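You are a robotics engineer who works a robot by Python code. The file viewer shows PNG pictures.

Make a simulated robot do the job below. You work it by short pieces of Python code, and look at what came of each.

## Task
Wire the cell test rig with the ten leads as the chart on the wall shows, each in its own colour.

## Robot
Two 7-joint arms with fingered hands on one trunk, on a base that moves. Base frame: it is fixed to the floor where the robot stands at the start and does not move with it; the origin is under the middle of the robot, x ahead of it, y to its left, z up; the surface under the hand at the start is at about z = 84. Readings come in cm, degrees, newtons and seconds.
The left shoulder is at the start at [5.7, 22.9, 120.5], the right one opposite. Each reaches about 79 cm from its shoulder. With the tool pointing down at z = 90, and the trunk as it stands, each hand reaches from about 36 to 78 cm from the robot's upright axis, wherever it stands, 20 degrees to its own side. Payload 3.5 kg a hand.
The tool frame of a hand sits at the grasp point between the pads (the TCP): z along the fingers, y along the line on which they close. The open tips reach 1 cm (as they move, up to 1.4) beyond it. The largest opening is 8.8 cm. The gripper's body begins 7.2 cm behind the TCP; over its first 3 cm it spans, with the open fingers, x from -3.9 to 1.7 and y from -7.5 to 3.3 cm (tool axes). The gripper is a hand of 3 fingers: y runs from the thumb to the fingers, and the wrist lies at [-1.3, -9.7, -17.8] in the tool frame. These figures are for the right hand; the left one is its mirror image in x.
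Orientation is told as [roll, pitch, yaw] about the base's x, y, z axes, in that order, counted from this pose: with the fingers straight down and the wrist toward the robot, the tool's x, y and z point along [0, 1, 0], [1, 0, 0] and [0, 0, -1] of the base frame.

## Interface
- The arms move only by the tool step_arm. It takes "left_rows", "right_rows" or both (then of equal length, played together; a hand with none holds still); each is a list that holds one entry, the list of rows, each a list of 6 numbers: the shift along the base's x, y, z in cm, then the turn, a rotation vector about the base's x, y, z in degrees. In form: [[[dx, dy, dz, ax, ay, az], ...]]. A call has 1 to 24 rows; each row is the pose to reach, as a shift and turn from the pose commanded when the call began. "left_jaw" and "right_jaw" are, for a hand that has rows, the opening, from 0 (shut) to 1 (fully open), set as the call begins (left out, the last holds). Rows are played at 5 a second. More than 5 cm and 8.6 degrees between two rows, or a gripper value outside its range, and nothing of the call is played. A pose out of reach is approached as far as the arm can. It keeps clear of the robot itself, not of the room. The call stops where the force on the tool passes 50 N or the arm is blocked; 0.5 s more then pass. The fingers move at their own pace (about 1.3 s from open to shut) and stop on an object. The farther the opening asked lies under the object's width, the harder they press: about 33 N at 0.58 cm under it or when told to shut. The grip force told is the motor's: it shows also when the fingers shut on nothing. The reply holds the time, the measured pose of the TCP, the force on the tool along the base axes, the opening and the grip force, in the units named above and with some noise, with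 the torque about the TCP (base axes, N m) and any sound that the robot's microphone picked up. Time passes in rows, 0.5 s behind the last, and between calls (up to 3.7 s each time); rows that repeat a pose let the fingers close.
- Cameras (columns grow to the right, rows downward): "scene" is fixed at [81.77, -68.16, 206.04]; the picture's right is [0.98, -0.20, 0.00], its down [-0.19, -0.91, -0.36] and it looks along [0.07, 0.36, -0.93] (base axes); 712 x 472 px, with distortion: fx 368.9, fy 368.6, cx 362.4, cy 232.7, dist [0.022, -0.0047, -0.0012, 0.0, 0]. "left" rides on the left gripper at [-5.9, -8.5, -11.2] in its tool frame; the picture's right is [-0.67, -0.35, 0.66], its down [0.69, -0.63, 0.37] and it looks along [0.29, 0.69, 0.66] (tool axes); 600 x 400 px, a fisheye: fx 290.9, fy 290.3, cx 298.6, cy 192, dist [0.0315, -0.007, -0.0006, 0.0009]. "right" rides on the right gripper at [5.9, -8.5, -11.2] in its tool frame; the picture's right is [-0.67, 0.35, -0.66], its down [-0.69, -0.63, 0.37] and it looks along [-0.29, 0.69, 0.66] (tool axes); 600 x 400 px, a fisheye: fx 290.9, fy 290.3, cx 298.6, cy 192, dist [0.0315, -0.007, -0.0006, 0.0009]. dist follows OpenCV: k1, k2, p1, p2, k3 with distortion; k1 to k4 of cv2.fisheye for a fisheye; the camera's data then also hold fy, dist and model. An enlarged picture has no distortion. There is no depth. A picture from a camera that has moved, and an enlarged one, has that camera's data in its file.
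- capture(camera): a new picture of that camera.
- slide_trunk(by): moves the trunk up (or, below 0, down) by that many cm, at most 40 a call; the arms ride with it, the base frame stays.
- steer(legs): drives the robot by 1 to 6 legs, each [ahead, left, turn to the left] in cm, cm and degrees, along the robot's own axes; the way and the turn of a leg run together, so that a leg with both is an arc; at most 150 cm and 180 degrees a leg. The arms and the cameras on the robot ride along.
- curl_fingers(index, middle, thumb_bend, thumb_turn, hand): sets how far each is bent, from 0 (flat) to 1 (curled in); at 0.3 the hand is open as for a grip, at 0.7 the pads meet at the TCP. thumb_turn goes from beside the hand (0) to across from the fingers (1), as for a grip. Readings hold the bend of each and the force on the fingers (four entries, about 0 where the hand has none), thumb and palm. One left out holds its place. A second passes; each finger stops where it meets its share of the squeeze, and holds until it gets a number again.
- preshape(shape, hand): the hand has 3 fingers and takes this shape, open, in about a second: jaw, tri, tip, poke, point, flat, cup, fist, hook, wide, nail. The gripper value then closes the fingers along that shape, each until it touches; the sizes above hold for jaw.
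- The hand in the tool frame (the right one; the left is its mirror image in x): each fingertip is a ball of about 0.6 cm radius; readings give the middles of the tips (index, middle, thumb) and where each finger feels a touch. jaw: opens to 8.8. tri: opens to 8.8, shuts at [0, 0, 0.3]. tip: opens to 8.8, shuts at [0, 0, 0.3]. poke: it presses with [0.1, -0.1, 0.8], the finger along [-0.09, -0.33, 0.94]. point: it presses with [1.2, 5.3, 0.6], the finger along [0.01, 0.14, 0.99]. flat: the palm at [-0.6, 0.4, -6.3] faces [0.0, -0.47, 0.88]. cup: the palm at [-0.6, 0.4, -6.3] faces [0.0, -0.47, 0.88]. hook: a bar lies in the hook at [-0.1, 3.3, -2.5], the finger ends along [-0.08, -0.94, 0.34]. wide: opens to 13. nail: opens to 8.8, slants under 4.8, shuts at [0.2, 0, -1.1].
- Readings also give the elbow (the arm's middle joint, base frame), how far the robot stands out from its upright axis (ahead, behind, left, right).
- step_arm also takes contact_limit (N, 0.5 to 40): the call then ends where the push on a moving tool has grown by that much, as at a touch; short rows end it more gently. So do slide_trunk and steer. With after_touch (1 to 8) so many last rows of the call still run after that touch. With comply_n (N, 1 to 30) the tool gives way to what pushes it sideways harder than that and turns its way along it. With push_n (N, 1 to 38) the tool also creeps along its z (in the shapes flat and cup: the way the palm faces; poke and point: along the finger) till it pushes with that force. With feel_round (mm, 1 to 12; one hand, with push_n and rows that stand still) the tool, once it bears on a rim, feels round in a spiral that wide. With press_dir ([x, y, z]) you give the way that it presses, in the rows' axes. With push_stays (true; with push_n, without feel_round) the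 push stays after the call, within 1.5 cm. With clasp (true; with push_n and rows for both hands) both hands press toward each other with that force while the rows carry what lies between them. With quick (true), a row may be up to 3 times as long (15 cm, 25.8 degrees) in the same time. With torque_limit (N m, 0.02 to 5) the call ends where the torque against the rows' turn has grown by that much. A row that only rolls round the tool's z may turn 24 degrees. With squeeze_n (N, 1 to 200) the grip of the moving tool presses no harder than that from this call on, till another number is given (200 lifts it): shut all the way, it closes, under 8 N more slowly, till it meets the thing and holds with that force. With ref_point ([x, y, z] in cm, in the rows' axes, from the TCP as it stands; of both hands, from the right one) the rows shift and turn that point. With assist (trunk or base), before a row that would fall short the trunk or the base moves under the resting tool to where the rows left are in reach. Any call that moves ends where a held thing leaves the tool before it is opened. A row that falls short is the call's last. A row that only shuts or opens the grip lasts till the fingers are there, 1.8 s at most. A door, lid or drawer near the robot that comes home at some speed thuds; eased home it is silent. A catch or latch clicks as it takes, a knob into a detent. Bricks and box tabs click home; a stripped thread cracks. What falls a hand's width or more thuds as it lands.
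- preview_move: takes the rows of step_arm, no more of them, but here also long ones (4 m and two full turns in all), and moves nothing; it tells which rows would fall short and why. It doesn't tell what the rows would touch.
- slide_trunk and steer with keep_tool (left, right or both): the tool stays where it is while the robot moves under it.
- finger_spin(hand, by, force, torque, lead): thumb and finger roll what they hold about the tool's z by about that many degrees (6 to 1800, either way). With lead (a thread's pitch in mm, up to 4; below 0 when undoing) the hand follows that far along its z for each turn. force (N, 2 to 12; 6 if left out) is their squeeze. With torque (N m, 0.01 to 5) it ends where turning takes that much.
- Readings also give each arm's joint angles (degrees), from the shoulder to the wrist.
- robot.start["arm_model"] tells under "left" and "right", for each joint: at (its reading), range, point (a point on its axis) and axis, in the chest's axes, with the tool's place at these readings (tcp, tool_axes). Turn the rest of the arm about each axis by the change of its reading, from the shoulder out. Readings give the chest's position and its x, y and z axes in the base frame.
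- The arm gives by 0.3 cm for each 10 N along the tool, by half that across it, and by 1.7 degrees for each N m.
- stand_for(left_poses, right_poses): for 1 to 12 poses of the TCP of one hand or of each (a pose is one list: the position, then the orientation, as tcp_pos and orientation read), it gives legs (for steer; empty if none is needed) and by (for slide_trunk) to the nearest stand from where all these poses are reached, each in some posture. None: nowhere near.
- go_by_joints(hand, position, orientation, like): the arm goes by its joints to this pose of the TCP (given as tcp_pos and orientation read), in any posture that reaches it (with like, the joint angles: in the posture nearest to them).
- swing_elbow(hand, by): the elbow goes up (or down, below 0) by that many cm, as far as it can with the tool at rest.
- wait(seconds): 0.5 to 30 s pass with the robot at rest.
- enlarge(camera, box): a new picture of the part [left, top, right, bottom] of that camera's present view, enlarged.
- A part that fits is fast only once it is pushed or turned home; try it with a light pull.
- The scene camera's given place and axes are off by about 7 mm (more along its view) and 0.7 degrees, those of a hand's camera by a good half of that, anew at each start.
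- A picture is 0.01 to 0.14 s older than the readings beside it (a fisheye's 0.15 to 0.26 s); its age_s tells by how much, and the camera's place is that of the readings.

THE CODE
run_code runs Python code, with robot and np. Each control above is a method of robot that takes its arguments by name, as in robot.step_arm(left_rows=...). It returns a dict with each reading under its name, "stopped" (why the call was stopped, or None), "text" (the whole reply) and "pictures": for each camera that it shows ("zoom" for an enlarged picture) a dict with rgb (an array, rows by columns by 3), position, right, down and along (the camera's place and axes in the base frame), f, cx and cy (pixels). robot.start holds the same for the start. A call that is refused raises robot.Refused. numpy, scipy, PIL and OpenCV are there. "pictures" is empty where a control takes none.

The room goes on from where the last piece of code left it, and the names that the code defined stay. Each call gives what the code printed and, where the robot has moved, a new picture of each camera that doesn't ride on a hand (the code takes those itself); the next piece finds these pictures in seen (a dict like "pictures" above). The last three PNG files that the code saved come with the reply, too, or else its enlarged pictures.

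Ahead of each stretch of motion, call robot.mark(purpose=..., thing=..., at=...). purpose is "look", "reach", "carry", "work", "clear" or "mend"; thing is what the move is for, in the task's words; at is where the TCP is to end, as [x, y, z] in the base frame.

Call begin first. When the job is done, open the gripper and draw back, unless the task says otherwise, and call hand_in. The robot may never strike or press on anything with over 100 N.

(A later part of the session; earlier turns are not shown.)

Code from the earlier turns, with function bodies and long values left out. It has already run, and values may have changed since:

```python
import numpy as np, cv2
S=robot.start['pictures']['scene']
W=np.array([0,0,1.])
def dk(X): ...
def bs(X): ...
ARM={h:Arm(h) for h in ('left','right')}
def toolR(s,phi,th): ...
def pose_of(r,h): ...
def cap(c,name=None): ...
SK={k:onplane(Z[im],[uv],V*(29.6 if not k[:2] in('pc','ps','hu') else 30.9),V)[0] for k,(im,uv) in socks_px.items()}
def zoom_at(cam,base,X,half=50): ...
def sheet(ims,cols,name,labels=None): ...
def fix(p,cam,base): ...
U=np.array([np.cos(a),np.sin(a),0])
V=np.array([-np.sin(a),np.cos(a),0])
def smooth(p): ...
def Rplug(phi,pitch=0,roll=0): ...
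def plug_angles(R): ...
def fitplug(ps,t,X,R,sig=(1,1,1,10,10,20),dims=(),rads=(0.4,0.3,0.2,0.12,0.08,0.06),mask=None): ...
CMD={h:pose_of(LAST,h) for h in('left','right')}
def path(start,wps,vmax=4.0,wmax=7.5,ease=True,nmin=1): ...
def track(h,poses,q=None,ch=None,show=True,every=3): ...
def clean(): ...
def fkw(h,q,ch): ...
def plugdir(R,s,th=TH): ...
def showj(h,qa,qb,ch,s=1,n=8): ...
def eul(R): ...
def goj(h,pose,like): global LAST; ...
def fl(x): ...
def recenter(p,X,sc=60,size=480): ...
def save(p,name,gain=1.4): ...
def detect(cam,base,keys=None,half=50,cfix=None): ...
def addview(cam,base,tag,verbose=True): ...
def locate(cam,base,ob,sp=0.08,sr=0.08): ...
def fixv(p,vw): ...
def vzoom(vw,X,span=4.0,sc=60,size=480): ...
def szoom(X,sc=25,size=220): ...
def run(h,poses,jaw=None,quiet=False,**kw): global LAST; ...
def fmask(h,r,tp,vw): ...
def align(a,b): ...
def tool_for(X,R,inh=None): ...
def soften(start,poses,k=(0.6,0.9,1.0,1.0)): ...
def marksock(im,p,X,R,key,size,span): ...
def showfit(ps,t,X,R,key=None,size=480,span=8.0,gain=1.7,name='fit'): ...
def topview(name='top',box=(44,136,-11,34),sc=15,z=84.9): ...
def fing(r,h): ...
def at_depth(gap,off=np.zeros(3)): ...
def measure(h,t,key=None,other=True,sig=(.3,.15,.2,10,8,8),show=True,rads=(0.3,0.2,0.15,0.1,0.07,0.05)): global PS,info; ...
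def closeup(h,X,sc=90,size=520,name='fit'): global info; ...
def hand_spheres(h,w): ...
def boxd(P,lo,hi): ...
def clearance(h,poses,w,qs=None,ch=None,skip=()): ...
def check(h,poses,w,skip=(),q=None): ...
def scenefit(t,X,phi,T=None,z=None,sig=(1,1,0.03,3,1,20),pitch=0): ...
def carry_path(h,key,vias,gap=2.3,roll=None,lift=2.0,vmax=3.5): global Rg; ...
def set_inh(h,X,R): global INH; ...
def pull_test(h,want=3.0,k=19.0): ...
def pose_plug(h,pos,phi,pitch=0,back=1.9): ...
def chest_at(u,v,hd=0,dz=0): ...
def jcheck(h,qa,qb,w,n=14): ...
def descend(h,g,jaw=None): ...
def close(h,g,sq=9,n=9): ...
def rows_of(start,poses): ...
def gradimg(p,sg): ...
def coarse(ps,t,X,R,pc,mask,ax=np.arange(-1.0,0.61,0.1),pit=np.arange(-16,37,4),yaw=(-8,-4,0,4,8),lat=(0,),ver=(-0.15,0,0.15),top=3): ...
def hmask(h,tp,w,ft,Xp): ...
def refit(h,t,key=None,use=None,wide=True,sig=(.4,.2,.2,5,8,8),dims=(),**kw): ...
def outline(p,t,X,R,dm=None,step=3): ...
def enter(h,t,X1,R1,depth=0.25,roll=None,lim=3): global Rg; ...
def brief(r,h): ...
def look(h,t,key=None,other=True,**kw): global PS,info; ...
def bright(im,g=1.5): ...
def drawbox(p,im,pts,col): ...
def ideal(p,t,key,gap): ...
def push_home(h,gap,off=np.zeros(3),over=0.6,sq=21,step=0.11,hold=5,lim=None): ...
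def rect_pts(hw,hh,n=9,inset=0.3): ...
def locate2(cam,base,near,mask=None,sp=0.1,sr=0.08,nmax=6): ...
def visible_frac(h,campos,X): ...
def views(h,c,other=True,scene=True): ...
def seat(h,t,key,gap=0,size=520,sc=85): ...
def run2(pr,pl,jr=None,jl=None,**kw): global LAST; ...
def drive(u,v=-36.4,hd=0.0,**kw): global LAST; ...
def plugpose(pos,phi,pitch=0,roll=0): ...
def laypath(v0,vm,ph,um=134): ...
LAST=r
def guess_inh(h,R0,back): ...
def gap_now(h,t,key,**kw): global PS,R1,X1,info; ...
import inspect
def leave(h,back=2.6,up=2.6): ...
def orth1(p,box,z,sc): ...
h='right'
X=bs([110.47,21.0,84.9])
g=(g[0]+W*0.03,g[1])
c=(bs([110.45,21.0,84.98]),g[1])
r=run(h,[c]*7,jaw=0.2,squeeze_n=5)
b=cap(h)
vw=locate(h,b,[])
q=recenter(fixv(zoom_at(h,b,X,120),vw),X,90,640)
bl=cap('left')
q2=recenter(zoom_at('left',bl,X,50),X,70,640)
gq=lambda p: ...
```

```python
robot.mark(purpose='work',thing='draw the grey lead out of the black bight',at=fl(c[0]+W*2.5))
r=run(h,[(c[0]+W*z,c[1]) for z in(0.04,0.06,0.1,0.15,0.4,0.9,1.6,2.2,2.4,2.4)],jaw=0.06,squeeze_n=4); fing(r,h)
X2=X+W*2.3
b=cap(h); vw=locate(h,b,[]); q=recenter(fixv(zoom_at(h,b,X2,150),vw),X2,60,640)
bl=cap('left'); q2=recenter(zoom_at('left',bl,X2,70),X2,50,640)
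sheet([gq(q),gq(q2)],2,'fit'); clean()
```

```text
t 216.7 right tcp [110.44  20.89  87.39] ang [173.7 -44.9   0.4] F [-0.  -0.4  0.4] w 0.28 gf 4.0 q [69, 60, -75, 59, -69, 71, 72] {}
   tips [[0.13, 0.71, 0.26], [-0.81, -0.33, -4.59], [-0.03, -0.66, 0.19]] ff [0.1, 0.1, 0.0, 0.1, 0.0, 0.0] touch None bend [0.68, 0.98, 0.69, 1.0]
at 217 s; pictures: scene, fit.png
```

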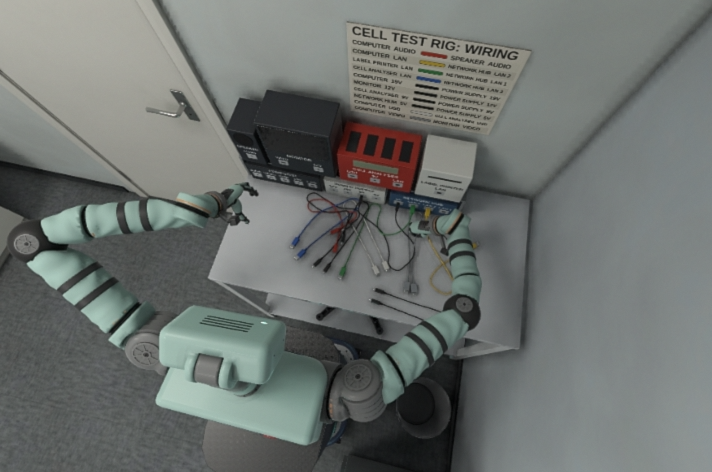

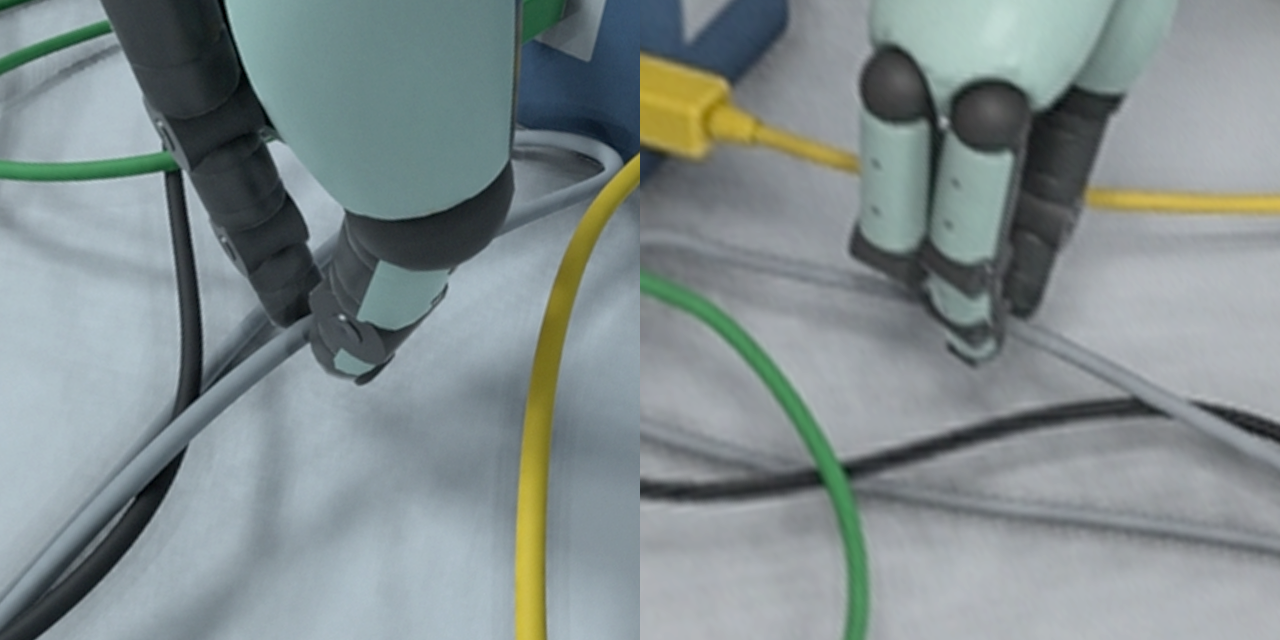

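```python
c=CMD[h]
ps=path(c,[(bs([112,18.5,95]),c[1]),(bs([116,15.5,106]),c[1])],vmax=2.2); ps=soften(c,ps,k=(0.7,1,1))
check(h,ps,0.3)
robot.mark(purpose='work',thing='draw the grey lead out of the black bight',at=fl(ps[-1][0]))
r=run(h,ps); print(dk(r.get(h+'_mean force')))
def two(X,sc=22,size=700,box=130):
    bl=cap('left'); q2=recenter(zoom_at('left',bl,X,box),X,sc,size)
    q1=recenter(fix(zoom_at('scene',S,X,110),'scene',S),X,sc,size)
    sheet([gq(q1),gq(q2)],2,'fit'); clean()
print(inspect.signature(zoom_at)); two(bs([110,16,93]))
```

```text
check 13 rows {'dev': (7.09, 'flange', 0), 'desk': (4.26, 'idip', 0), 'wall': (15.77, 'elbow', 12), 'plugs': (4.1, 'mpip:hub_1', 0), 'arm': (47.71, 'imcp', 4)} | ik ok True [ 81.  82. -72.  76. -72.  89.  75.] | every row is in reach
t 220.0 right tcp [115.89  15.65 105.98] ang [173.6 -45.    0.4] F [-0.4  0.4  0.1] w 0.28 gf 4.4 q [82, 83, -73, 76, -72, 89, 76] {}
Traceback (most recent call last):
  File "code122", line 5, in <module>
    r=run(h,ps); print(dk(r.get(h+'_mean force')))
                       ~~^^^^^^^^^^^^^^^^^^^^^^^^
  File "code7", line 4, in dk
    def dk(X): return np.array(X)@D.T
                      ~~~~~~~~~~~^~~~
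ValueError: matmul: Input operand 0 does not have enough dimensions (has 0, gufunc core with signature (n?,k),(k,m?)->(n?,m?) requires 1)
at 220 s; pictures: scene
```

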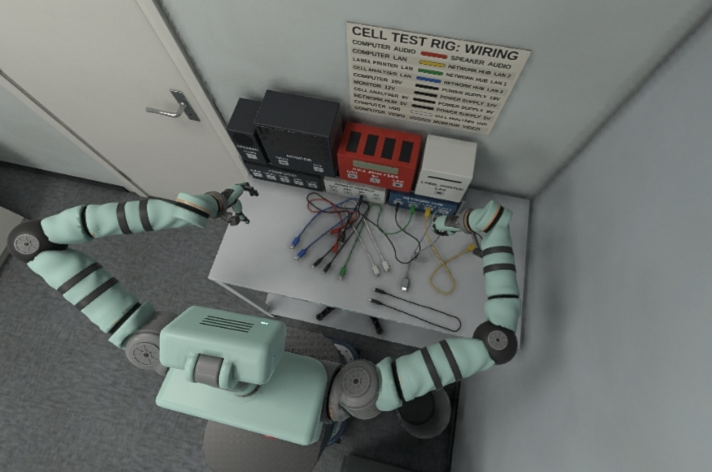

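```python
def two(X,sc=22,size=700,box=130,cam='left',box2=110):
    bl=cap(cam); q2=recenter(zoom_at(cam,bl,X,box),X,sc,size)
    q1=recenter(fix(zoom_at('scene',S,X,box2),'scene',S),X,sc,size)
    sheet([gq(q1),gq(q2)],2,'fit'); clean()
two(bs([111,14,93]),box=170)
save(cv2.resize(cap('right')['rgb'],None,fx=1.6,fy=1.6,interpolation=cv2.INTER_CUBIC),'right'); clean()
```

```text
at 221 s; pictures: fit.png, right.png
```

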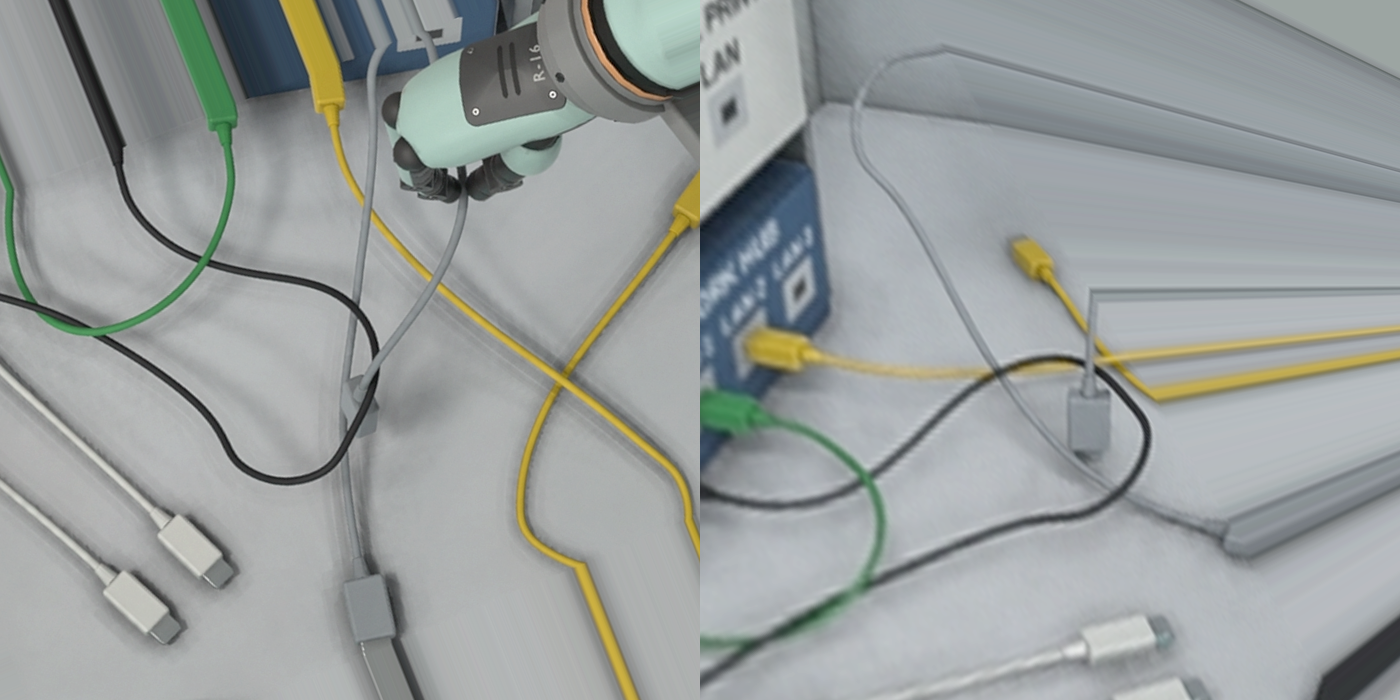

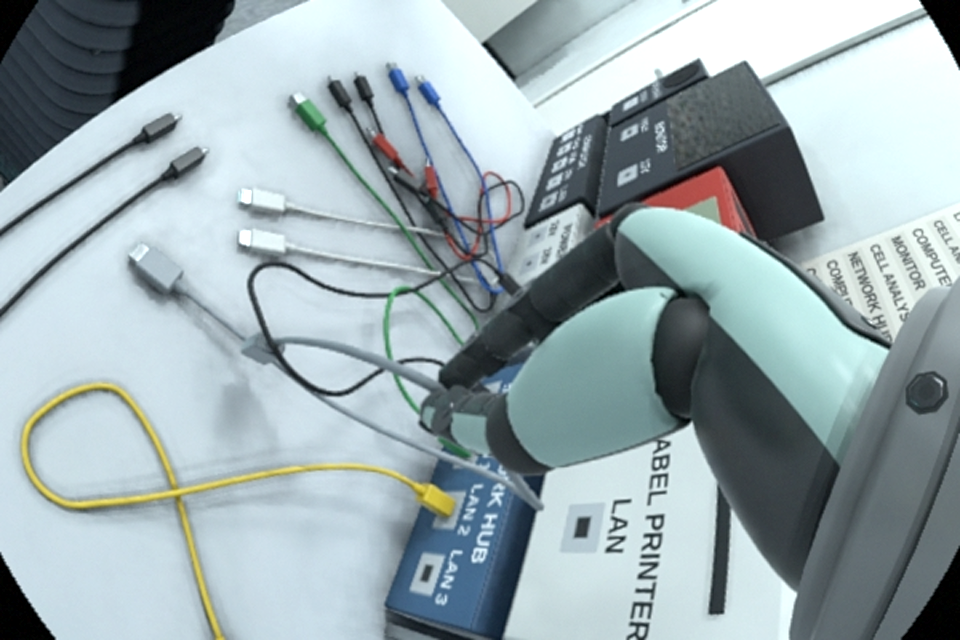

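```python
c=CMD[h]
ps=path(c,[(bs([115.5,15,110]),toolR(1,155,-5)),(bs([116.5,13.5,114]),toolR(1,140,-5))],vmax=1.5,wmax=5); ps=soften(c,ps,k=(0.7,1,1))
if check(h,ps,0.3):
    robot.mark(purpose='work',thing='draw the grey lead out of the black bight',at=fl(ps[-1][0]))
    r=run(h,ps)
    two(bs([111,14,96]),box=170,box2=140)
    save(cv2.resize(cap('right')['rgb'],None,fx=1.6,fy=1.6,interpolation=cv2.INTER_CUBIC),'right'); clean()
```

```text
check 10 rows {'dev': (13.38, 'palm2', 0), 'desk': (22.4, 'idip', 0), 'wall': (13.85, 'elbow', 9), 'plugs': (19.95, 'itip:hub_2', 0), 'arm': (47.42, 'imcp', 5)} | ik ok True [ 88.  96. -69.  93. -79.  75. 123.] | every row is in reach
t 223.2 right tcp [116.56  13.62 113.81] ang [141.  -44.8   0.8] F [ 0.2  0.8 -0.1] w 0.28 gf 3.5 q [88, 95, -69, 93, -80, 76, 123] {}
at 225 s; pictures: scene, fit.png, right.png
```

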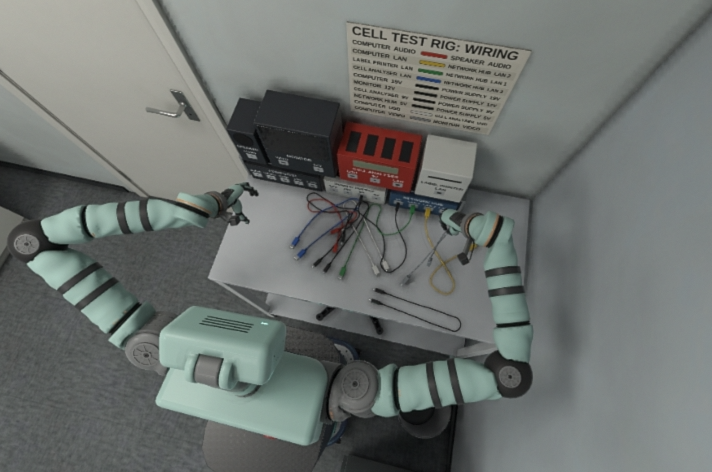

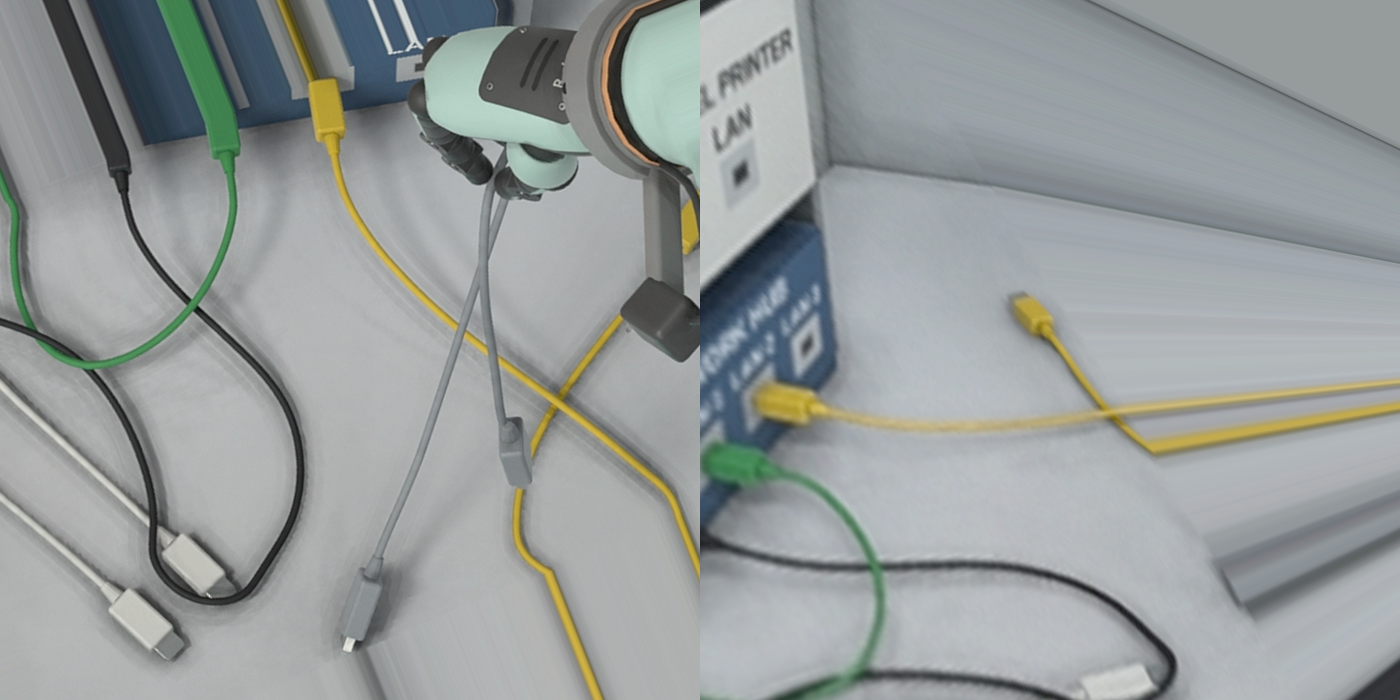

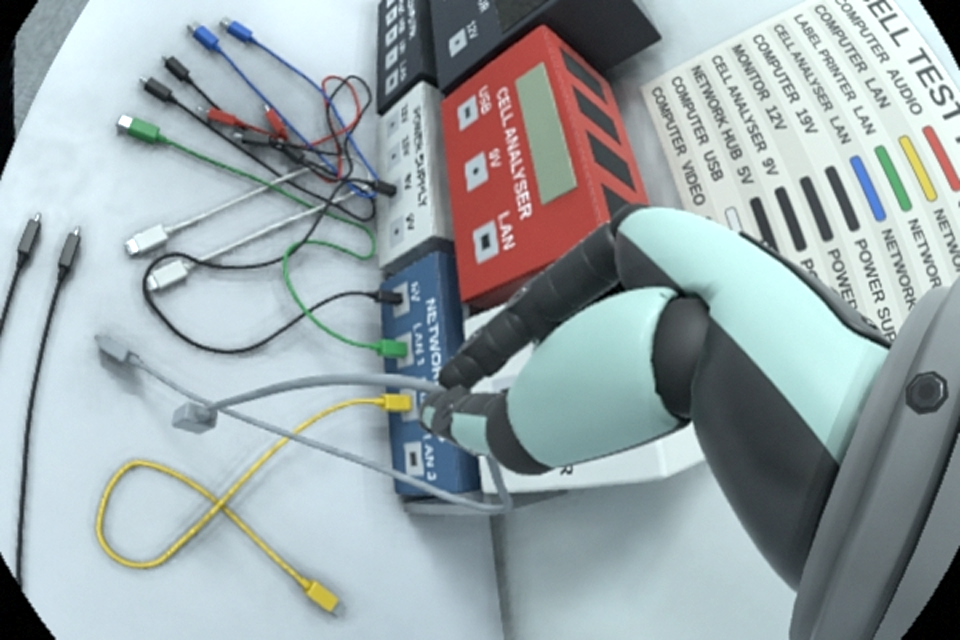

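```python
c=CMD[h]
A=(bs([105,-3.5,128]),toolR(1,262,-5))
ps=path(c,[(bs([116,9,125]),toolR(1,180,-5)),(bs([111,1,128]),toolR(1,225,-5)),A],vmax=3.2,wmax=7); ps=soften(c,ps,k=(0.7,1))
check(h,ps,0.3); tr=track(h,ps,every=4)
ch=chest_at(63,-36.2); A2=(A[0]-U*16.7,A[1])
ps2=path(A2,[(bs([82,-4.5,120]),toolR(1,268,-5)),(bs([70,-3,103]),toolR(1,272,-3)),(bs([62,-1,91]),toolR(1,275,0)),(bs([59,-0.5,86]),toolR(1,275,0))],vmax=3)
tr2=track(h,ps2,q=tr[-1][0],ch=ch,every=3)
print(ARM[h].rng)
```

```text
check 20 rows {'dev': (15.99, 'mpip', 0), 'desk': (31.18, 'idip', 0), 'wall': (13.99, 'elbow', 0), 'plugs': (28.61, 'itip:hub_2', 0), 'arm': (35.35, 'mpip', 19)} | ik ok True [ 153.   74. -126.   92.  -89.  162.  -25.] | every row is in reach
0 True [ 89.  95. -69.  91. -78.  79. 118.] elb [130. -20. 127.] wr [124.   7. 133.]
4 True [101.  89. -70.  76. -81. 113.  80.] elb [128. -18. 130.] wr [126.   8. 141.]
8 True [113.  87. -80.  72. -87. 139.  45.] elb [127. -17. 132.] wr [124.   9. 145.]
12 True [127.  86. -94.  81. -91. 156.  16.] elb [126. -18. 135.] wr [118.   8. 146.]
16 True [ 147.   79. -119.   90.  -90.  162.  -14.] elb [122. -19. 140.] wr [110.   7. 146.]
19 True [ 153.   74. -126.   92.  -89.  162.  -25.] elb [120. -19. 142.] wr [107.   6. 146.]
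0 True [ 147.   76. -117.   95.  -85.  158.  -15.] elb [105. -18. 140.] wr [ 89.   6. 145.]
3 True [131.  73. -99. 107. -70. 133.  11.] elb [105. -13. 137.] wr [ 83.   5. 138.]
6 True [120.  64. -94. 110. -66. 115.  25.] elb [102.  -9. 134.] wr [ 77.   6. 131.]
9 True [112.  53. -93. 108. -68. 104.  33.] elb [ 98.  -4. 130.] wr [ 72.   6. 124.]
12 True [105.  39. -94. 100. -72.  98.  36.] elb [ 92.  -1. 126.] wr [ 66.   7. 117.]
15 True [ 99.  25. -96.  86. -77.  97.  34.] elb [ 86.   0. 120.] wr [ 61.   8. 110.]
18 True [ 94.  14. -98.  72. -80.  97.  31.] elb [ 81.  -0. 116.] wr [ 57.   9. 104.]
[[ -66.  170.]
 [ -23.  147.]
 [-147.  147.]
 [   2.  144.]
 [-164.  164.]
 [-164.  164.]
 [-172.  172.]]
at 226 s; pictures: scene
```

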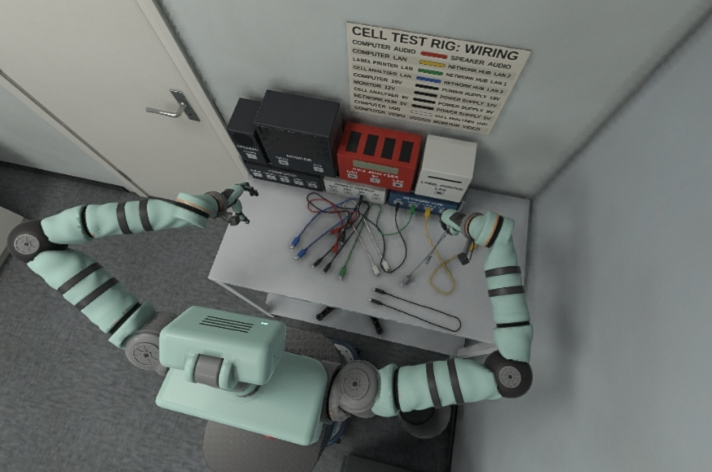

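```python
c=CMD[h]
A=(bs([104,-4,126.5]),toolR(1,240,0))
ps=path(c,[(bs([116,10,124]),toolR(1,172,-5)),(bs([111,2,126.5]),toolR(1,210,-2)),A],vmax=3.2,wmax=7); ps=soften(c,ps,k=(0.7,1))
if check(h,ps,0.3):
    robot.mark(purpose='carry',thing='grey lead, out of the way to the front strip',at=fl(bs([59,-0.5,86])))
    r=run(h,ps)
    r=drive(63,-36.2)
    for hh in('left','right'): CMD[hh]=pose_of(LAST,hh)
    brief(LAST,h)
    save(cv2.resize(cap('right')['rgb'],None,fx=1.6,fy=1.6,interpolation=cv2.INTER_CUBIC),'right'); T=topview('top',(44,112,-12,34),sc=16)
```

```text
check 17 rows {'dev': (15.98, 'mpip', 0), 'desk': (31.34, 'idip', 0), 'wall': (14.02, 'elbow', 0), 'plugs': (28.72, 'itip:hub_2', 0), 'arm': (33.16, 'mmcp', 16)} | ik ok True [125.  82. -87.  97. -80. 147.  27.] | every row is in reach
t 229.2 right tcp [103.94  -3.96 126.4 ] ang [-119.4  -40.1    0.3] F [-0.5  0.4 -0.2] w 0.27 gf 4.2 q [114, 81, -71, 98, -85, 151, 30] {}
base [ 62.58 -36.09  -0.48] None None None {'left': np.float64(0.56), 'right': np.float64(0.43)}
t 231.2 right tcp [ 87.25  -3.85 126.55] ang [-119.3  -39.8    0.7] F [-0.7 -0.2 -1. ] w 0.27 gf 4.3 q [114, 81, -72, 98, -85, 152, 30] {}
at 232 s; pictures: scene, right.png, top.png
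```

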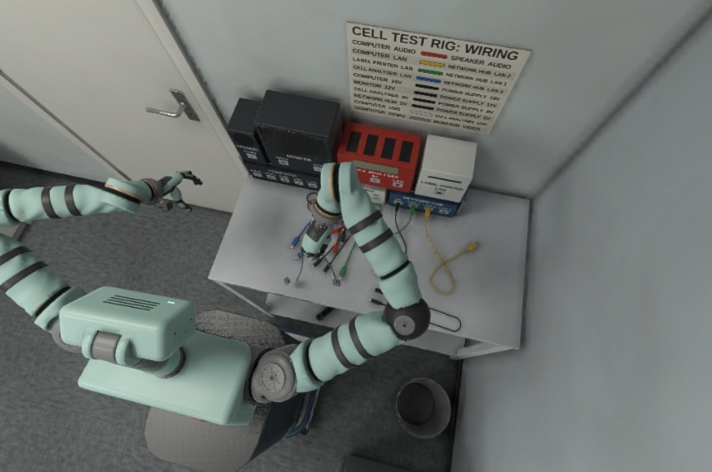

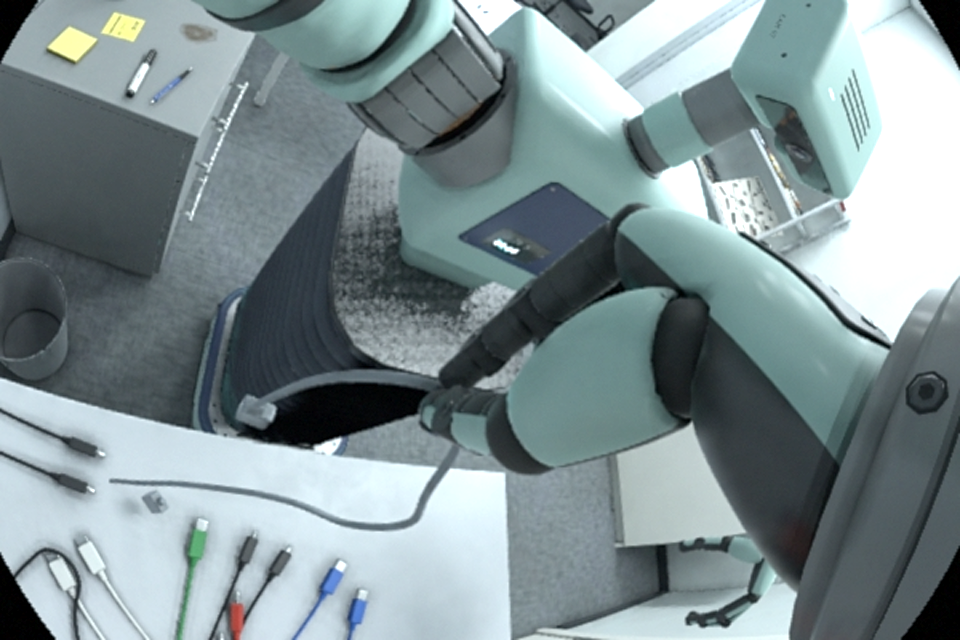

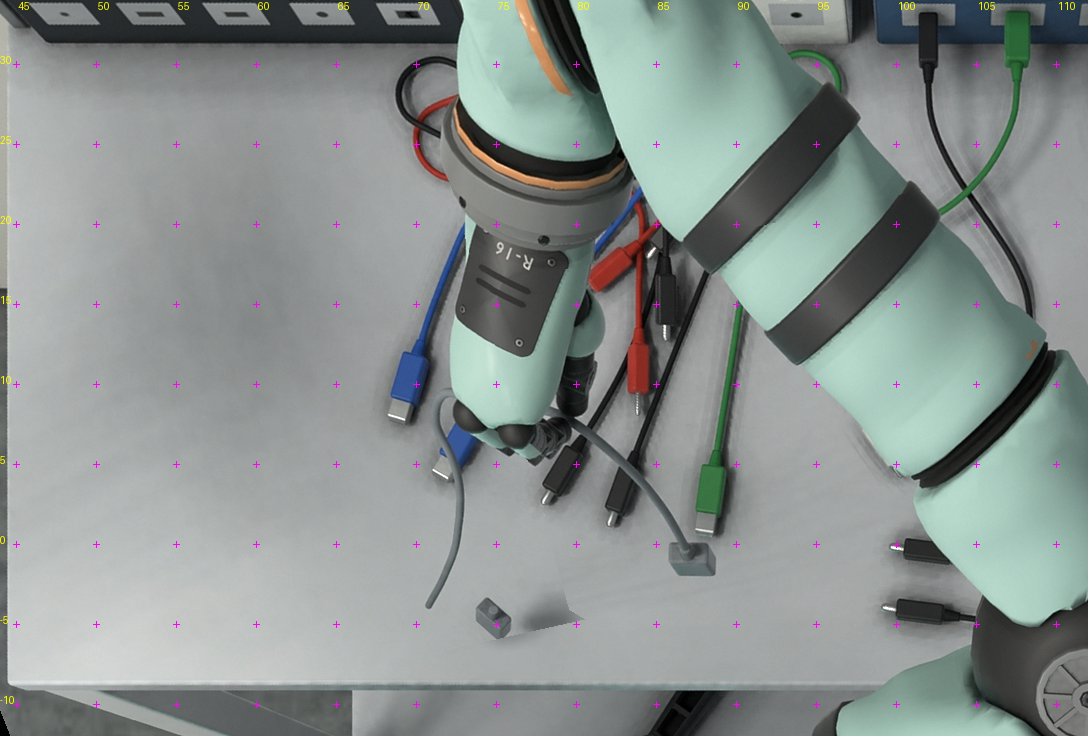

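```python
save(cv2.resize(cap('right')['rgb'],None,fx=1.6,fy=1.6,interpolation=cv2.INTER_CUBIC),'right'); T=topview('top',(60,100,-12,14),sc=22)
```

```text
at 237 s; pictures: right.png, top.png
```

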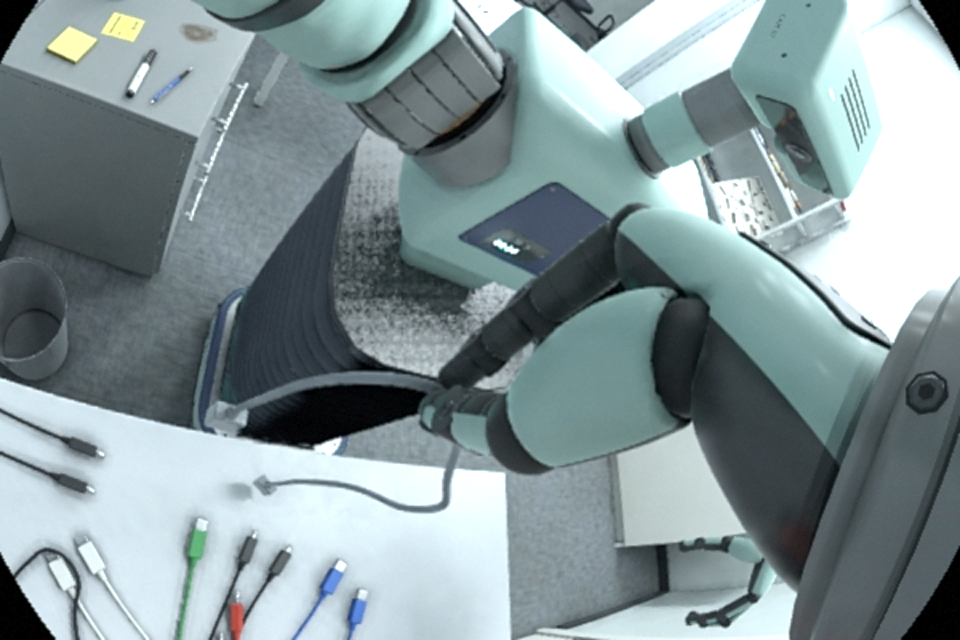

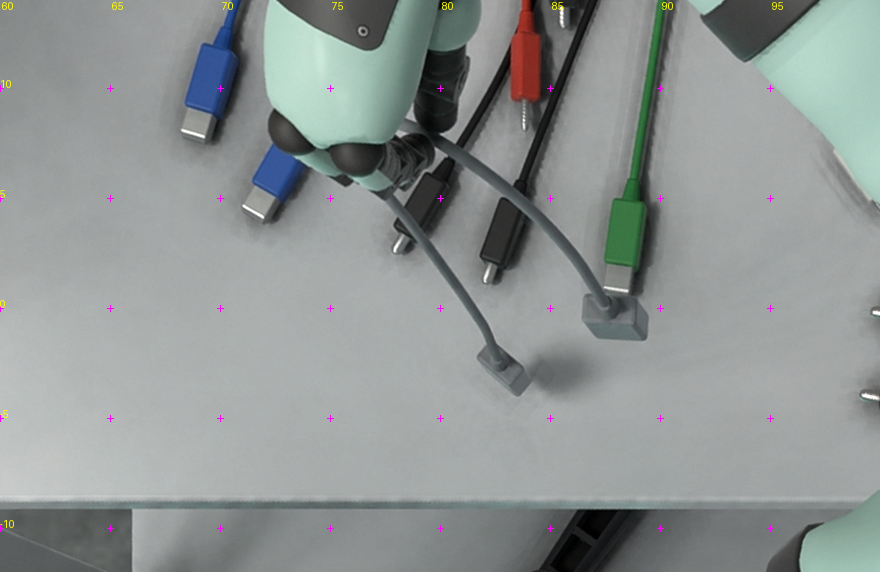

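```python
c=CMD[h]
wp=[(bs([84,-5.5,122]),toolR(1,225,0)),(bs([75,-4,113]),toolR(1,208,0)),(bs([63,0,101]),toolR(1,195,0)),(bs([55,0.5,91]),toolR(1,195,0)),(bs([52.5,0.5,86.2]),toolR(1,195,0))]
ps=path(c,wp,vmax=2.8); ps=soften(c,ps,k=(0.7,1))
check(h,ps,0.3); tr=track(h,ps,every=3)
```

```text
check 22 rows {'dev': (22.33, 'wrist', 18), 'desk': (2.15, 'tip2', 21), 'wall': (33.87, 'elbow', 2), 'plugs': (29.57, 'fore:ps_5', 21), 'arm': (12.29, 'flange', 17)} | ik ok True [ 86.  25. -92.  92. -90.  42. 138.] | every row is in reach
0 True [112.  82. -71. 101. -79. 143.  39.] elb [109. -15. 133.] wr [ 91.   4. 143.]
3 True [104.  84. -68. 115. -63. 108.  75.] elb [110. -16. 131.] wr [ 88.   2. 137.]
6 True [100.  77. -71. 121. -62.  85.  98.] elb [108. -12. 129.] wr [ 84.   2. 131.]
9 True [ 98.  67. -76. 120. -69.  69. 114.] elb [105.  -8. 127.] wr [ 78.   3. 126.]
12 True [ 96.  55. -82. 116. -77.  57. 128.] elb [101.  -4. 125.] wr [ 73.   4. 120.]
15 True [ 94.  43. -87. 109. -84.  48. 136.] elb [ 95.  -2. 122.] wr [ 68.   4. 114.]
18 True [ 89.  30. -91.  98. -88.  43. 139.] elb [ 90.  -0. 117.] wr [ 63.   4. 108.]
21 True [ 86.  25. -92.  92. -90.  42. 138.] elb [ 88.  -0. 114.] wr [ 62.   4. 104.]
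at 238 s; pictures: scene
```

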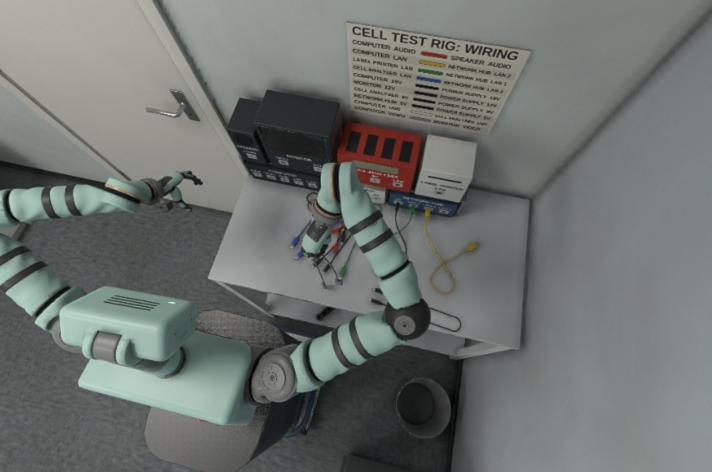

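```python
robot.mark(purpose='carry',thing='grey lead, out of the way to the front strip',at=fl(ps[-1][0]))
r=run(h,ps)
T=topview('top',(42,112,-12,34),sc=18)
save(cv2.resize(cap('right')['rgb'],None,fx=1.6,fy=1.6,interpolation=cv2.INTER_CUBIC),'right'); clean()
```

```text
t 242.9 right tcp [52.79  0.46 85.99] ang [-164.9  -39.9    0.1] F [ 0.2 -0.2 -0.4] w 0.27 gf 3.8 q [85, 25, -90, 93, -94, 44, 139] {}
at 243 s; pictures: scene, top.png, right.png
```

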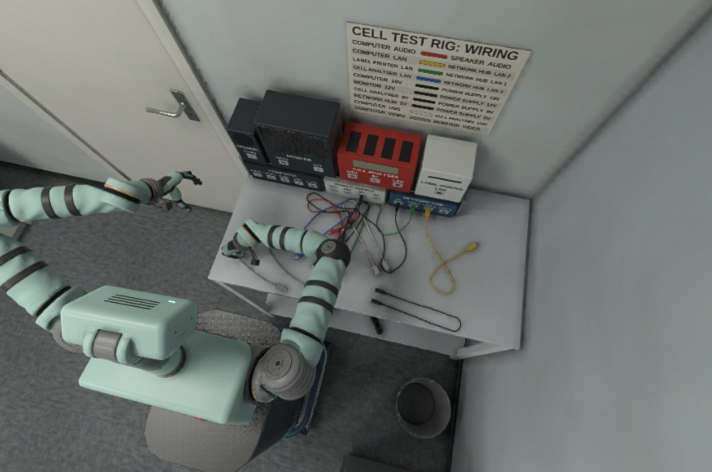

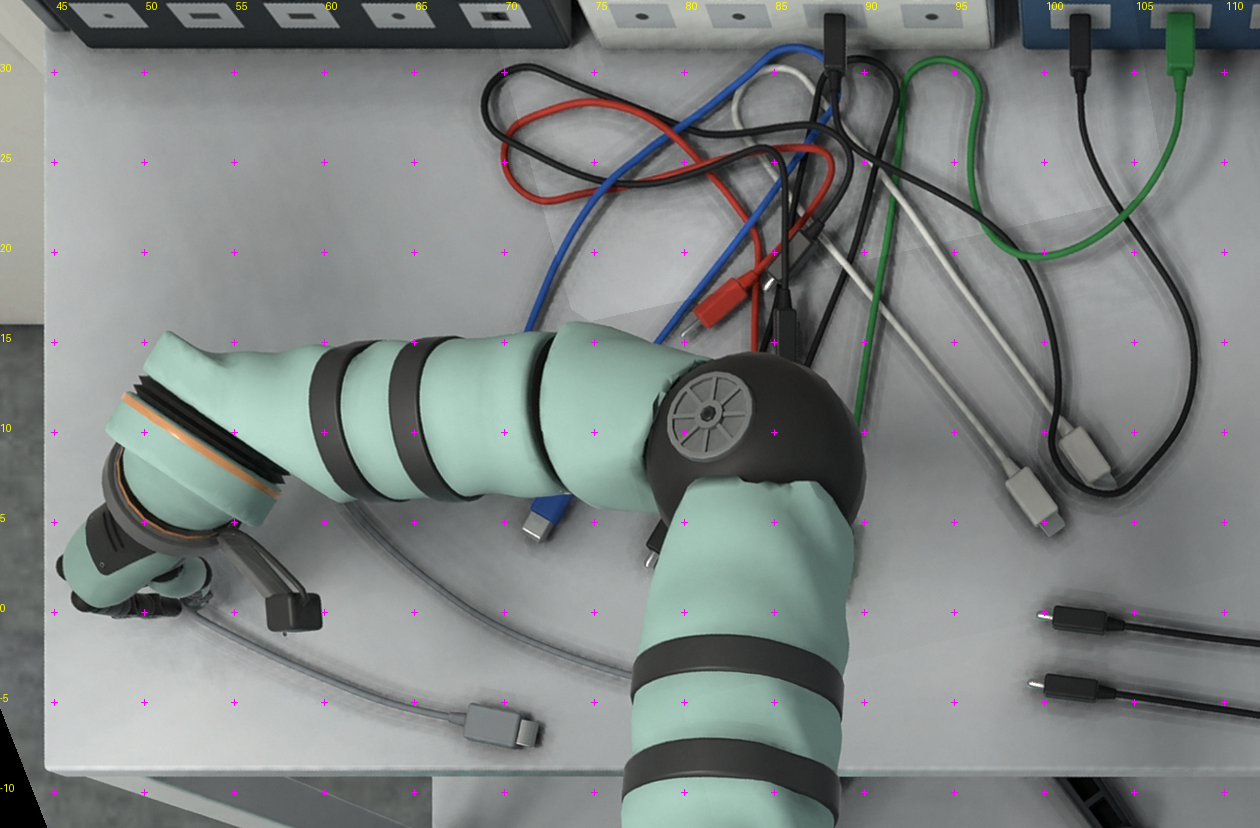

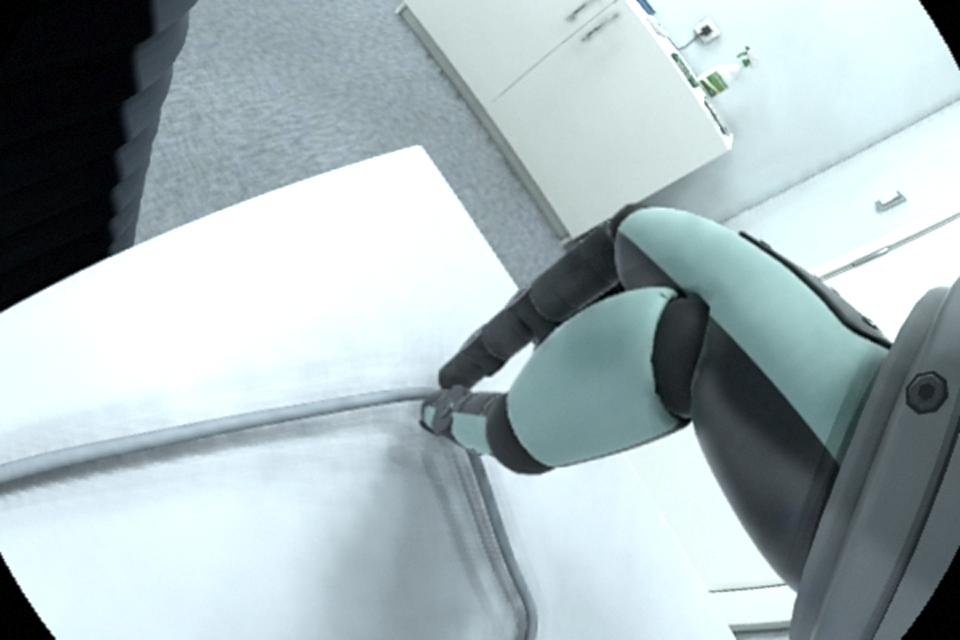

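```python
c=CMD[h]
p0=[(c[0]+V*0.3-W*0.4,c[1]),(c[0]+V*0.6-W*0.7,c[1])]
robot.mark(purpose='clear',thing='grey lead',at=fl(c[0]+W*4))
r=run(h,p0,quiet=True)
c=CMD[h]
ps=[c,(c[0]+W*0.6,c[1])]; ps+=path(ps[-1],[(c[0]+W*4.5+U*2,c[1]),(bs([68,7,94]),toolR(1,187,14)),(bs([79.5,13,93]),toolR(1,183,25))],vmax=4,ease=False); ps=soften(c,ps,k=(0.7,1,1))
if check(h,ps,2.1):
    robot.mark(purpose='reach',thing='black lead on top of the pile',at=fl(bs([85.7,16,85.4])))
    r=run(h,ps,jaw=2.05)
    T=topview('top',(42,112,-12,34),sc=18)
    X=bs([85.6,16.5,85.2]); b=cap(h); vw=locate2(h,b,SK['ps_19']); print(vw['n'],vw['x'])
    q=vzoom(vw,X,span=10,sc=55,size=600); q1=szoom(X,55,600); bl=cap('left'); vl=locate2('left',bl,SK['ps_19']); print(vl['n'],vl['x']); q2=vzoom(vl,X,span=10,sc=55,size=600)
    sheet([gq(q1),gq(q),gq(q2)],3,'fit'); clean()
```

```text
check 13 rows {'dev': (4.4, 'wrist', 11), 'desk': (1.45, 'tip2', 0), 'wall': (18.0, 'wrist', 11), 'plugs': (12.87, 'flange:ps_5', 11), 'arm': (12.3, 'flange', 2)} | ik ok True [ 82.  48. -85.  62. -69.  96.  85.] | every row is in reach
t 247.7 right tcp [79.57 13.09 92.95] ang [-176.9  -15.    -0.3] F [-0.4 -0.6 -0.3] w 2.11 gf 0.1 q [83, 49, -86, 63, -68, 95, 86] {}
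10 [-0.09  0.05  0.04 -0.02 -0.03  0.01]
210 [-0.01 -0.05  0.04  0.04 -0.04 -0.02]
at 248 s; pictures: scene, top.png, fit.png
```

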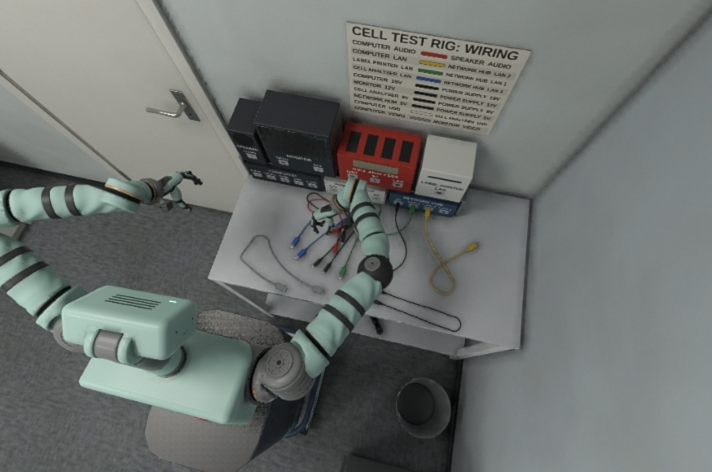

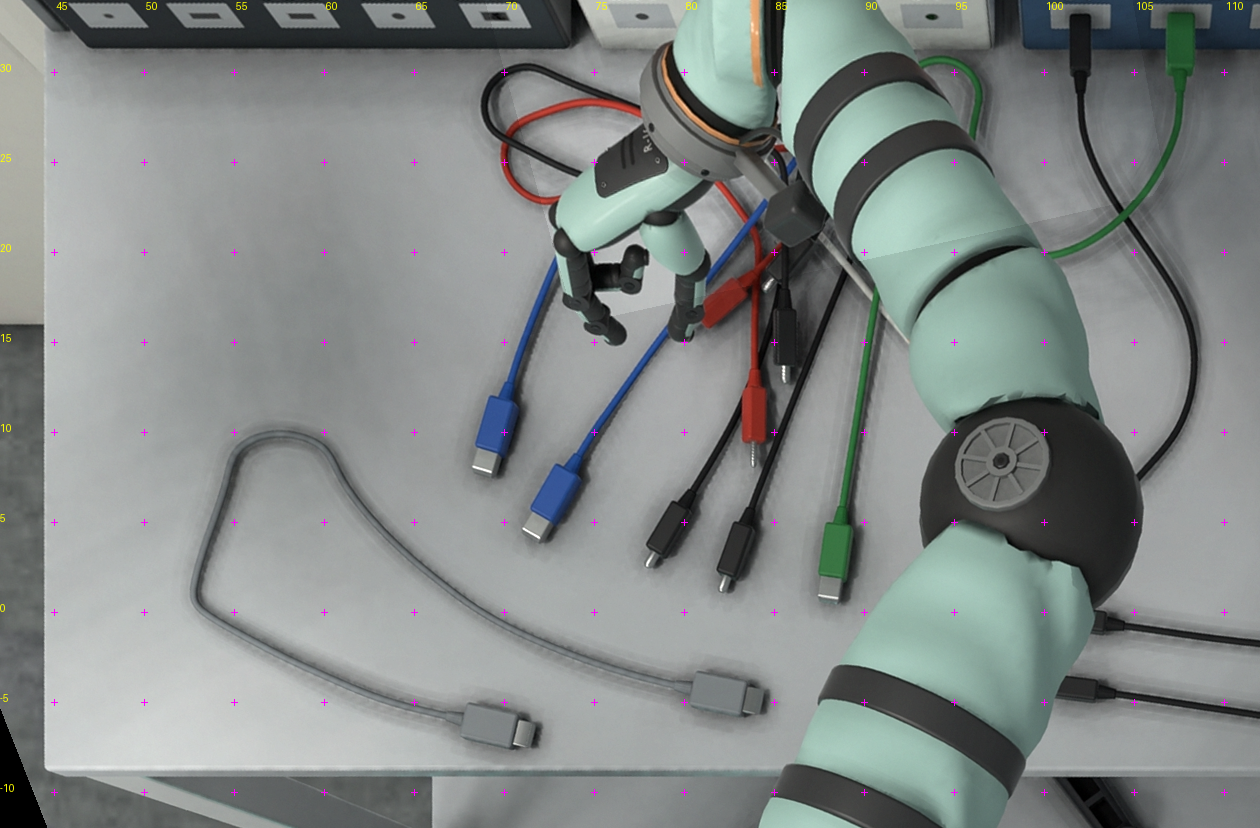

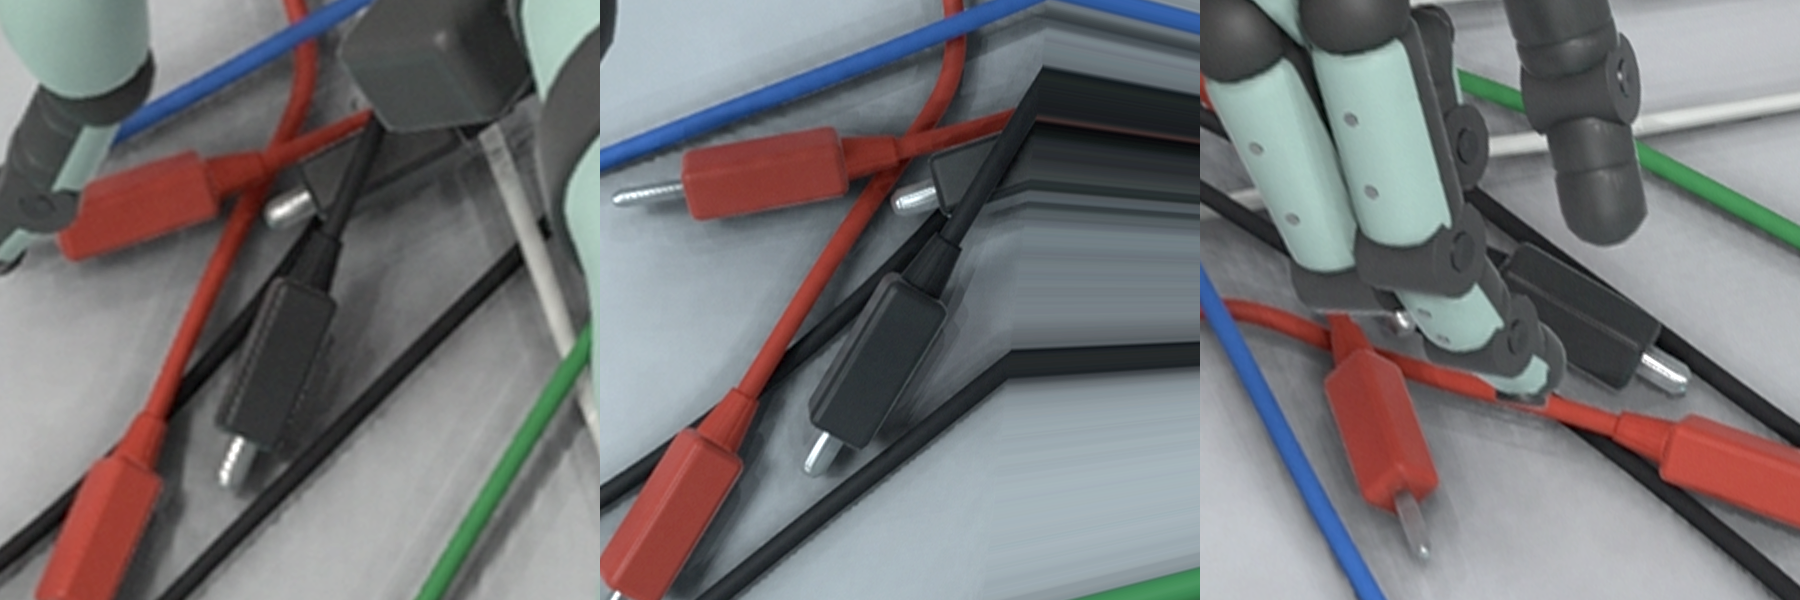

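```python
t='dc'; best=[]
ql=dict(q2)
mk=lambda p,o: (o[:,4]>335) if p is ql else np.ones(len(o),bool)
for ro in(-35,-20,0,20,35):
    Xf,Rf,dm,qq=fitplug([q1,q,ql],t,bs([85.65,13.7,84.9]),Rplug(180,-15,ro),sig=(1,1,1,10,15,25),mask=mk)
    print(ro,dk(Xf),plug_angles(Rf).round(1),round(qq,2)); best.append((qq,Xf,Rf))
qq,X0,R0=max(best,key=lambda b:b[0]); showfit([q1,q,ql],t,X0,R0,size=560)
```

```text
-35 [85.71 13.93 84.98] [178.3 -25.5 -32. ] 0.38
-20 [85.71 13.94 84.97] [178.3 -25.5 -29.8] 0.39
0 [85.69 13.74 84.89] [177.6 -24.7  18.7] 0.38
20 [85.69 13.75 84.9 ] [177.7 -24.9  20.8] 0.41
35 [85.69 13.75 84.91] [177.7 -25.   21.7] 0.38
at 248 s; pictures: fit.png
```

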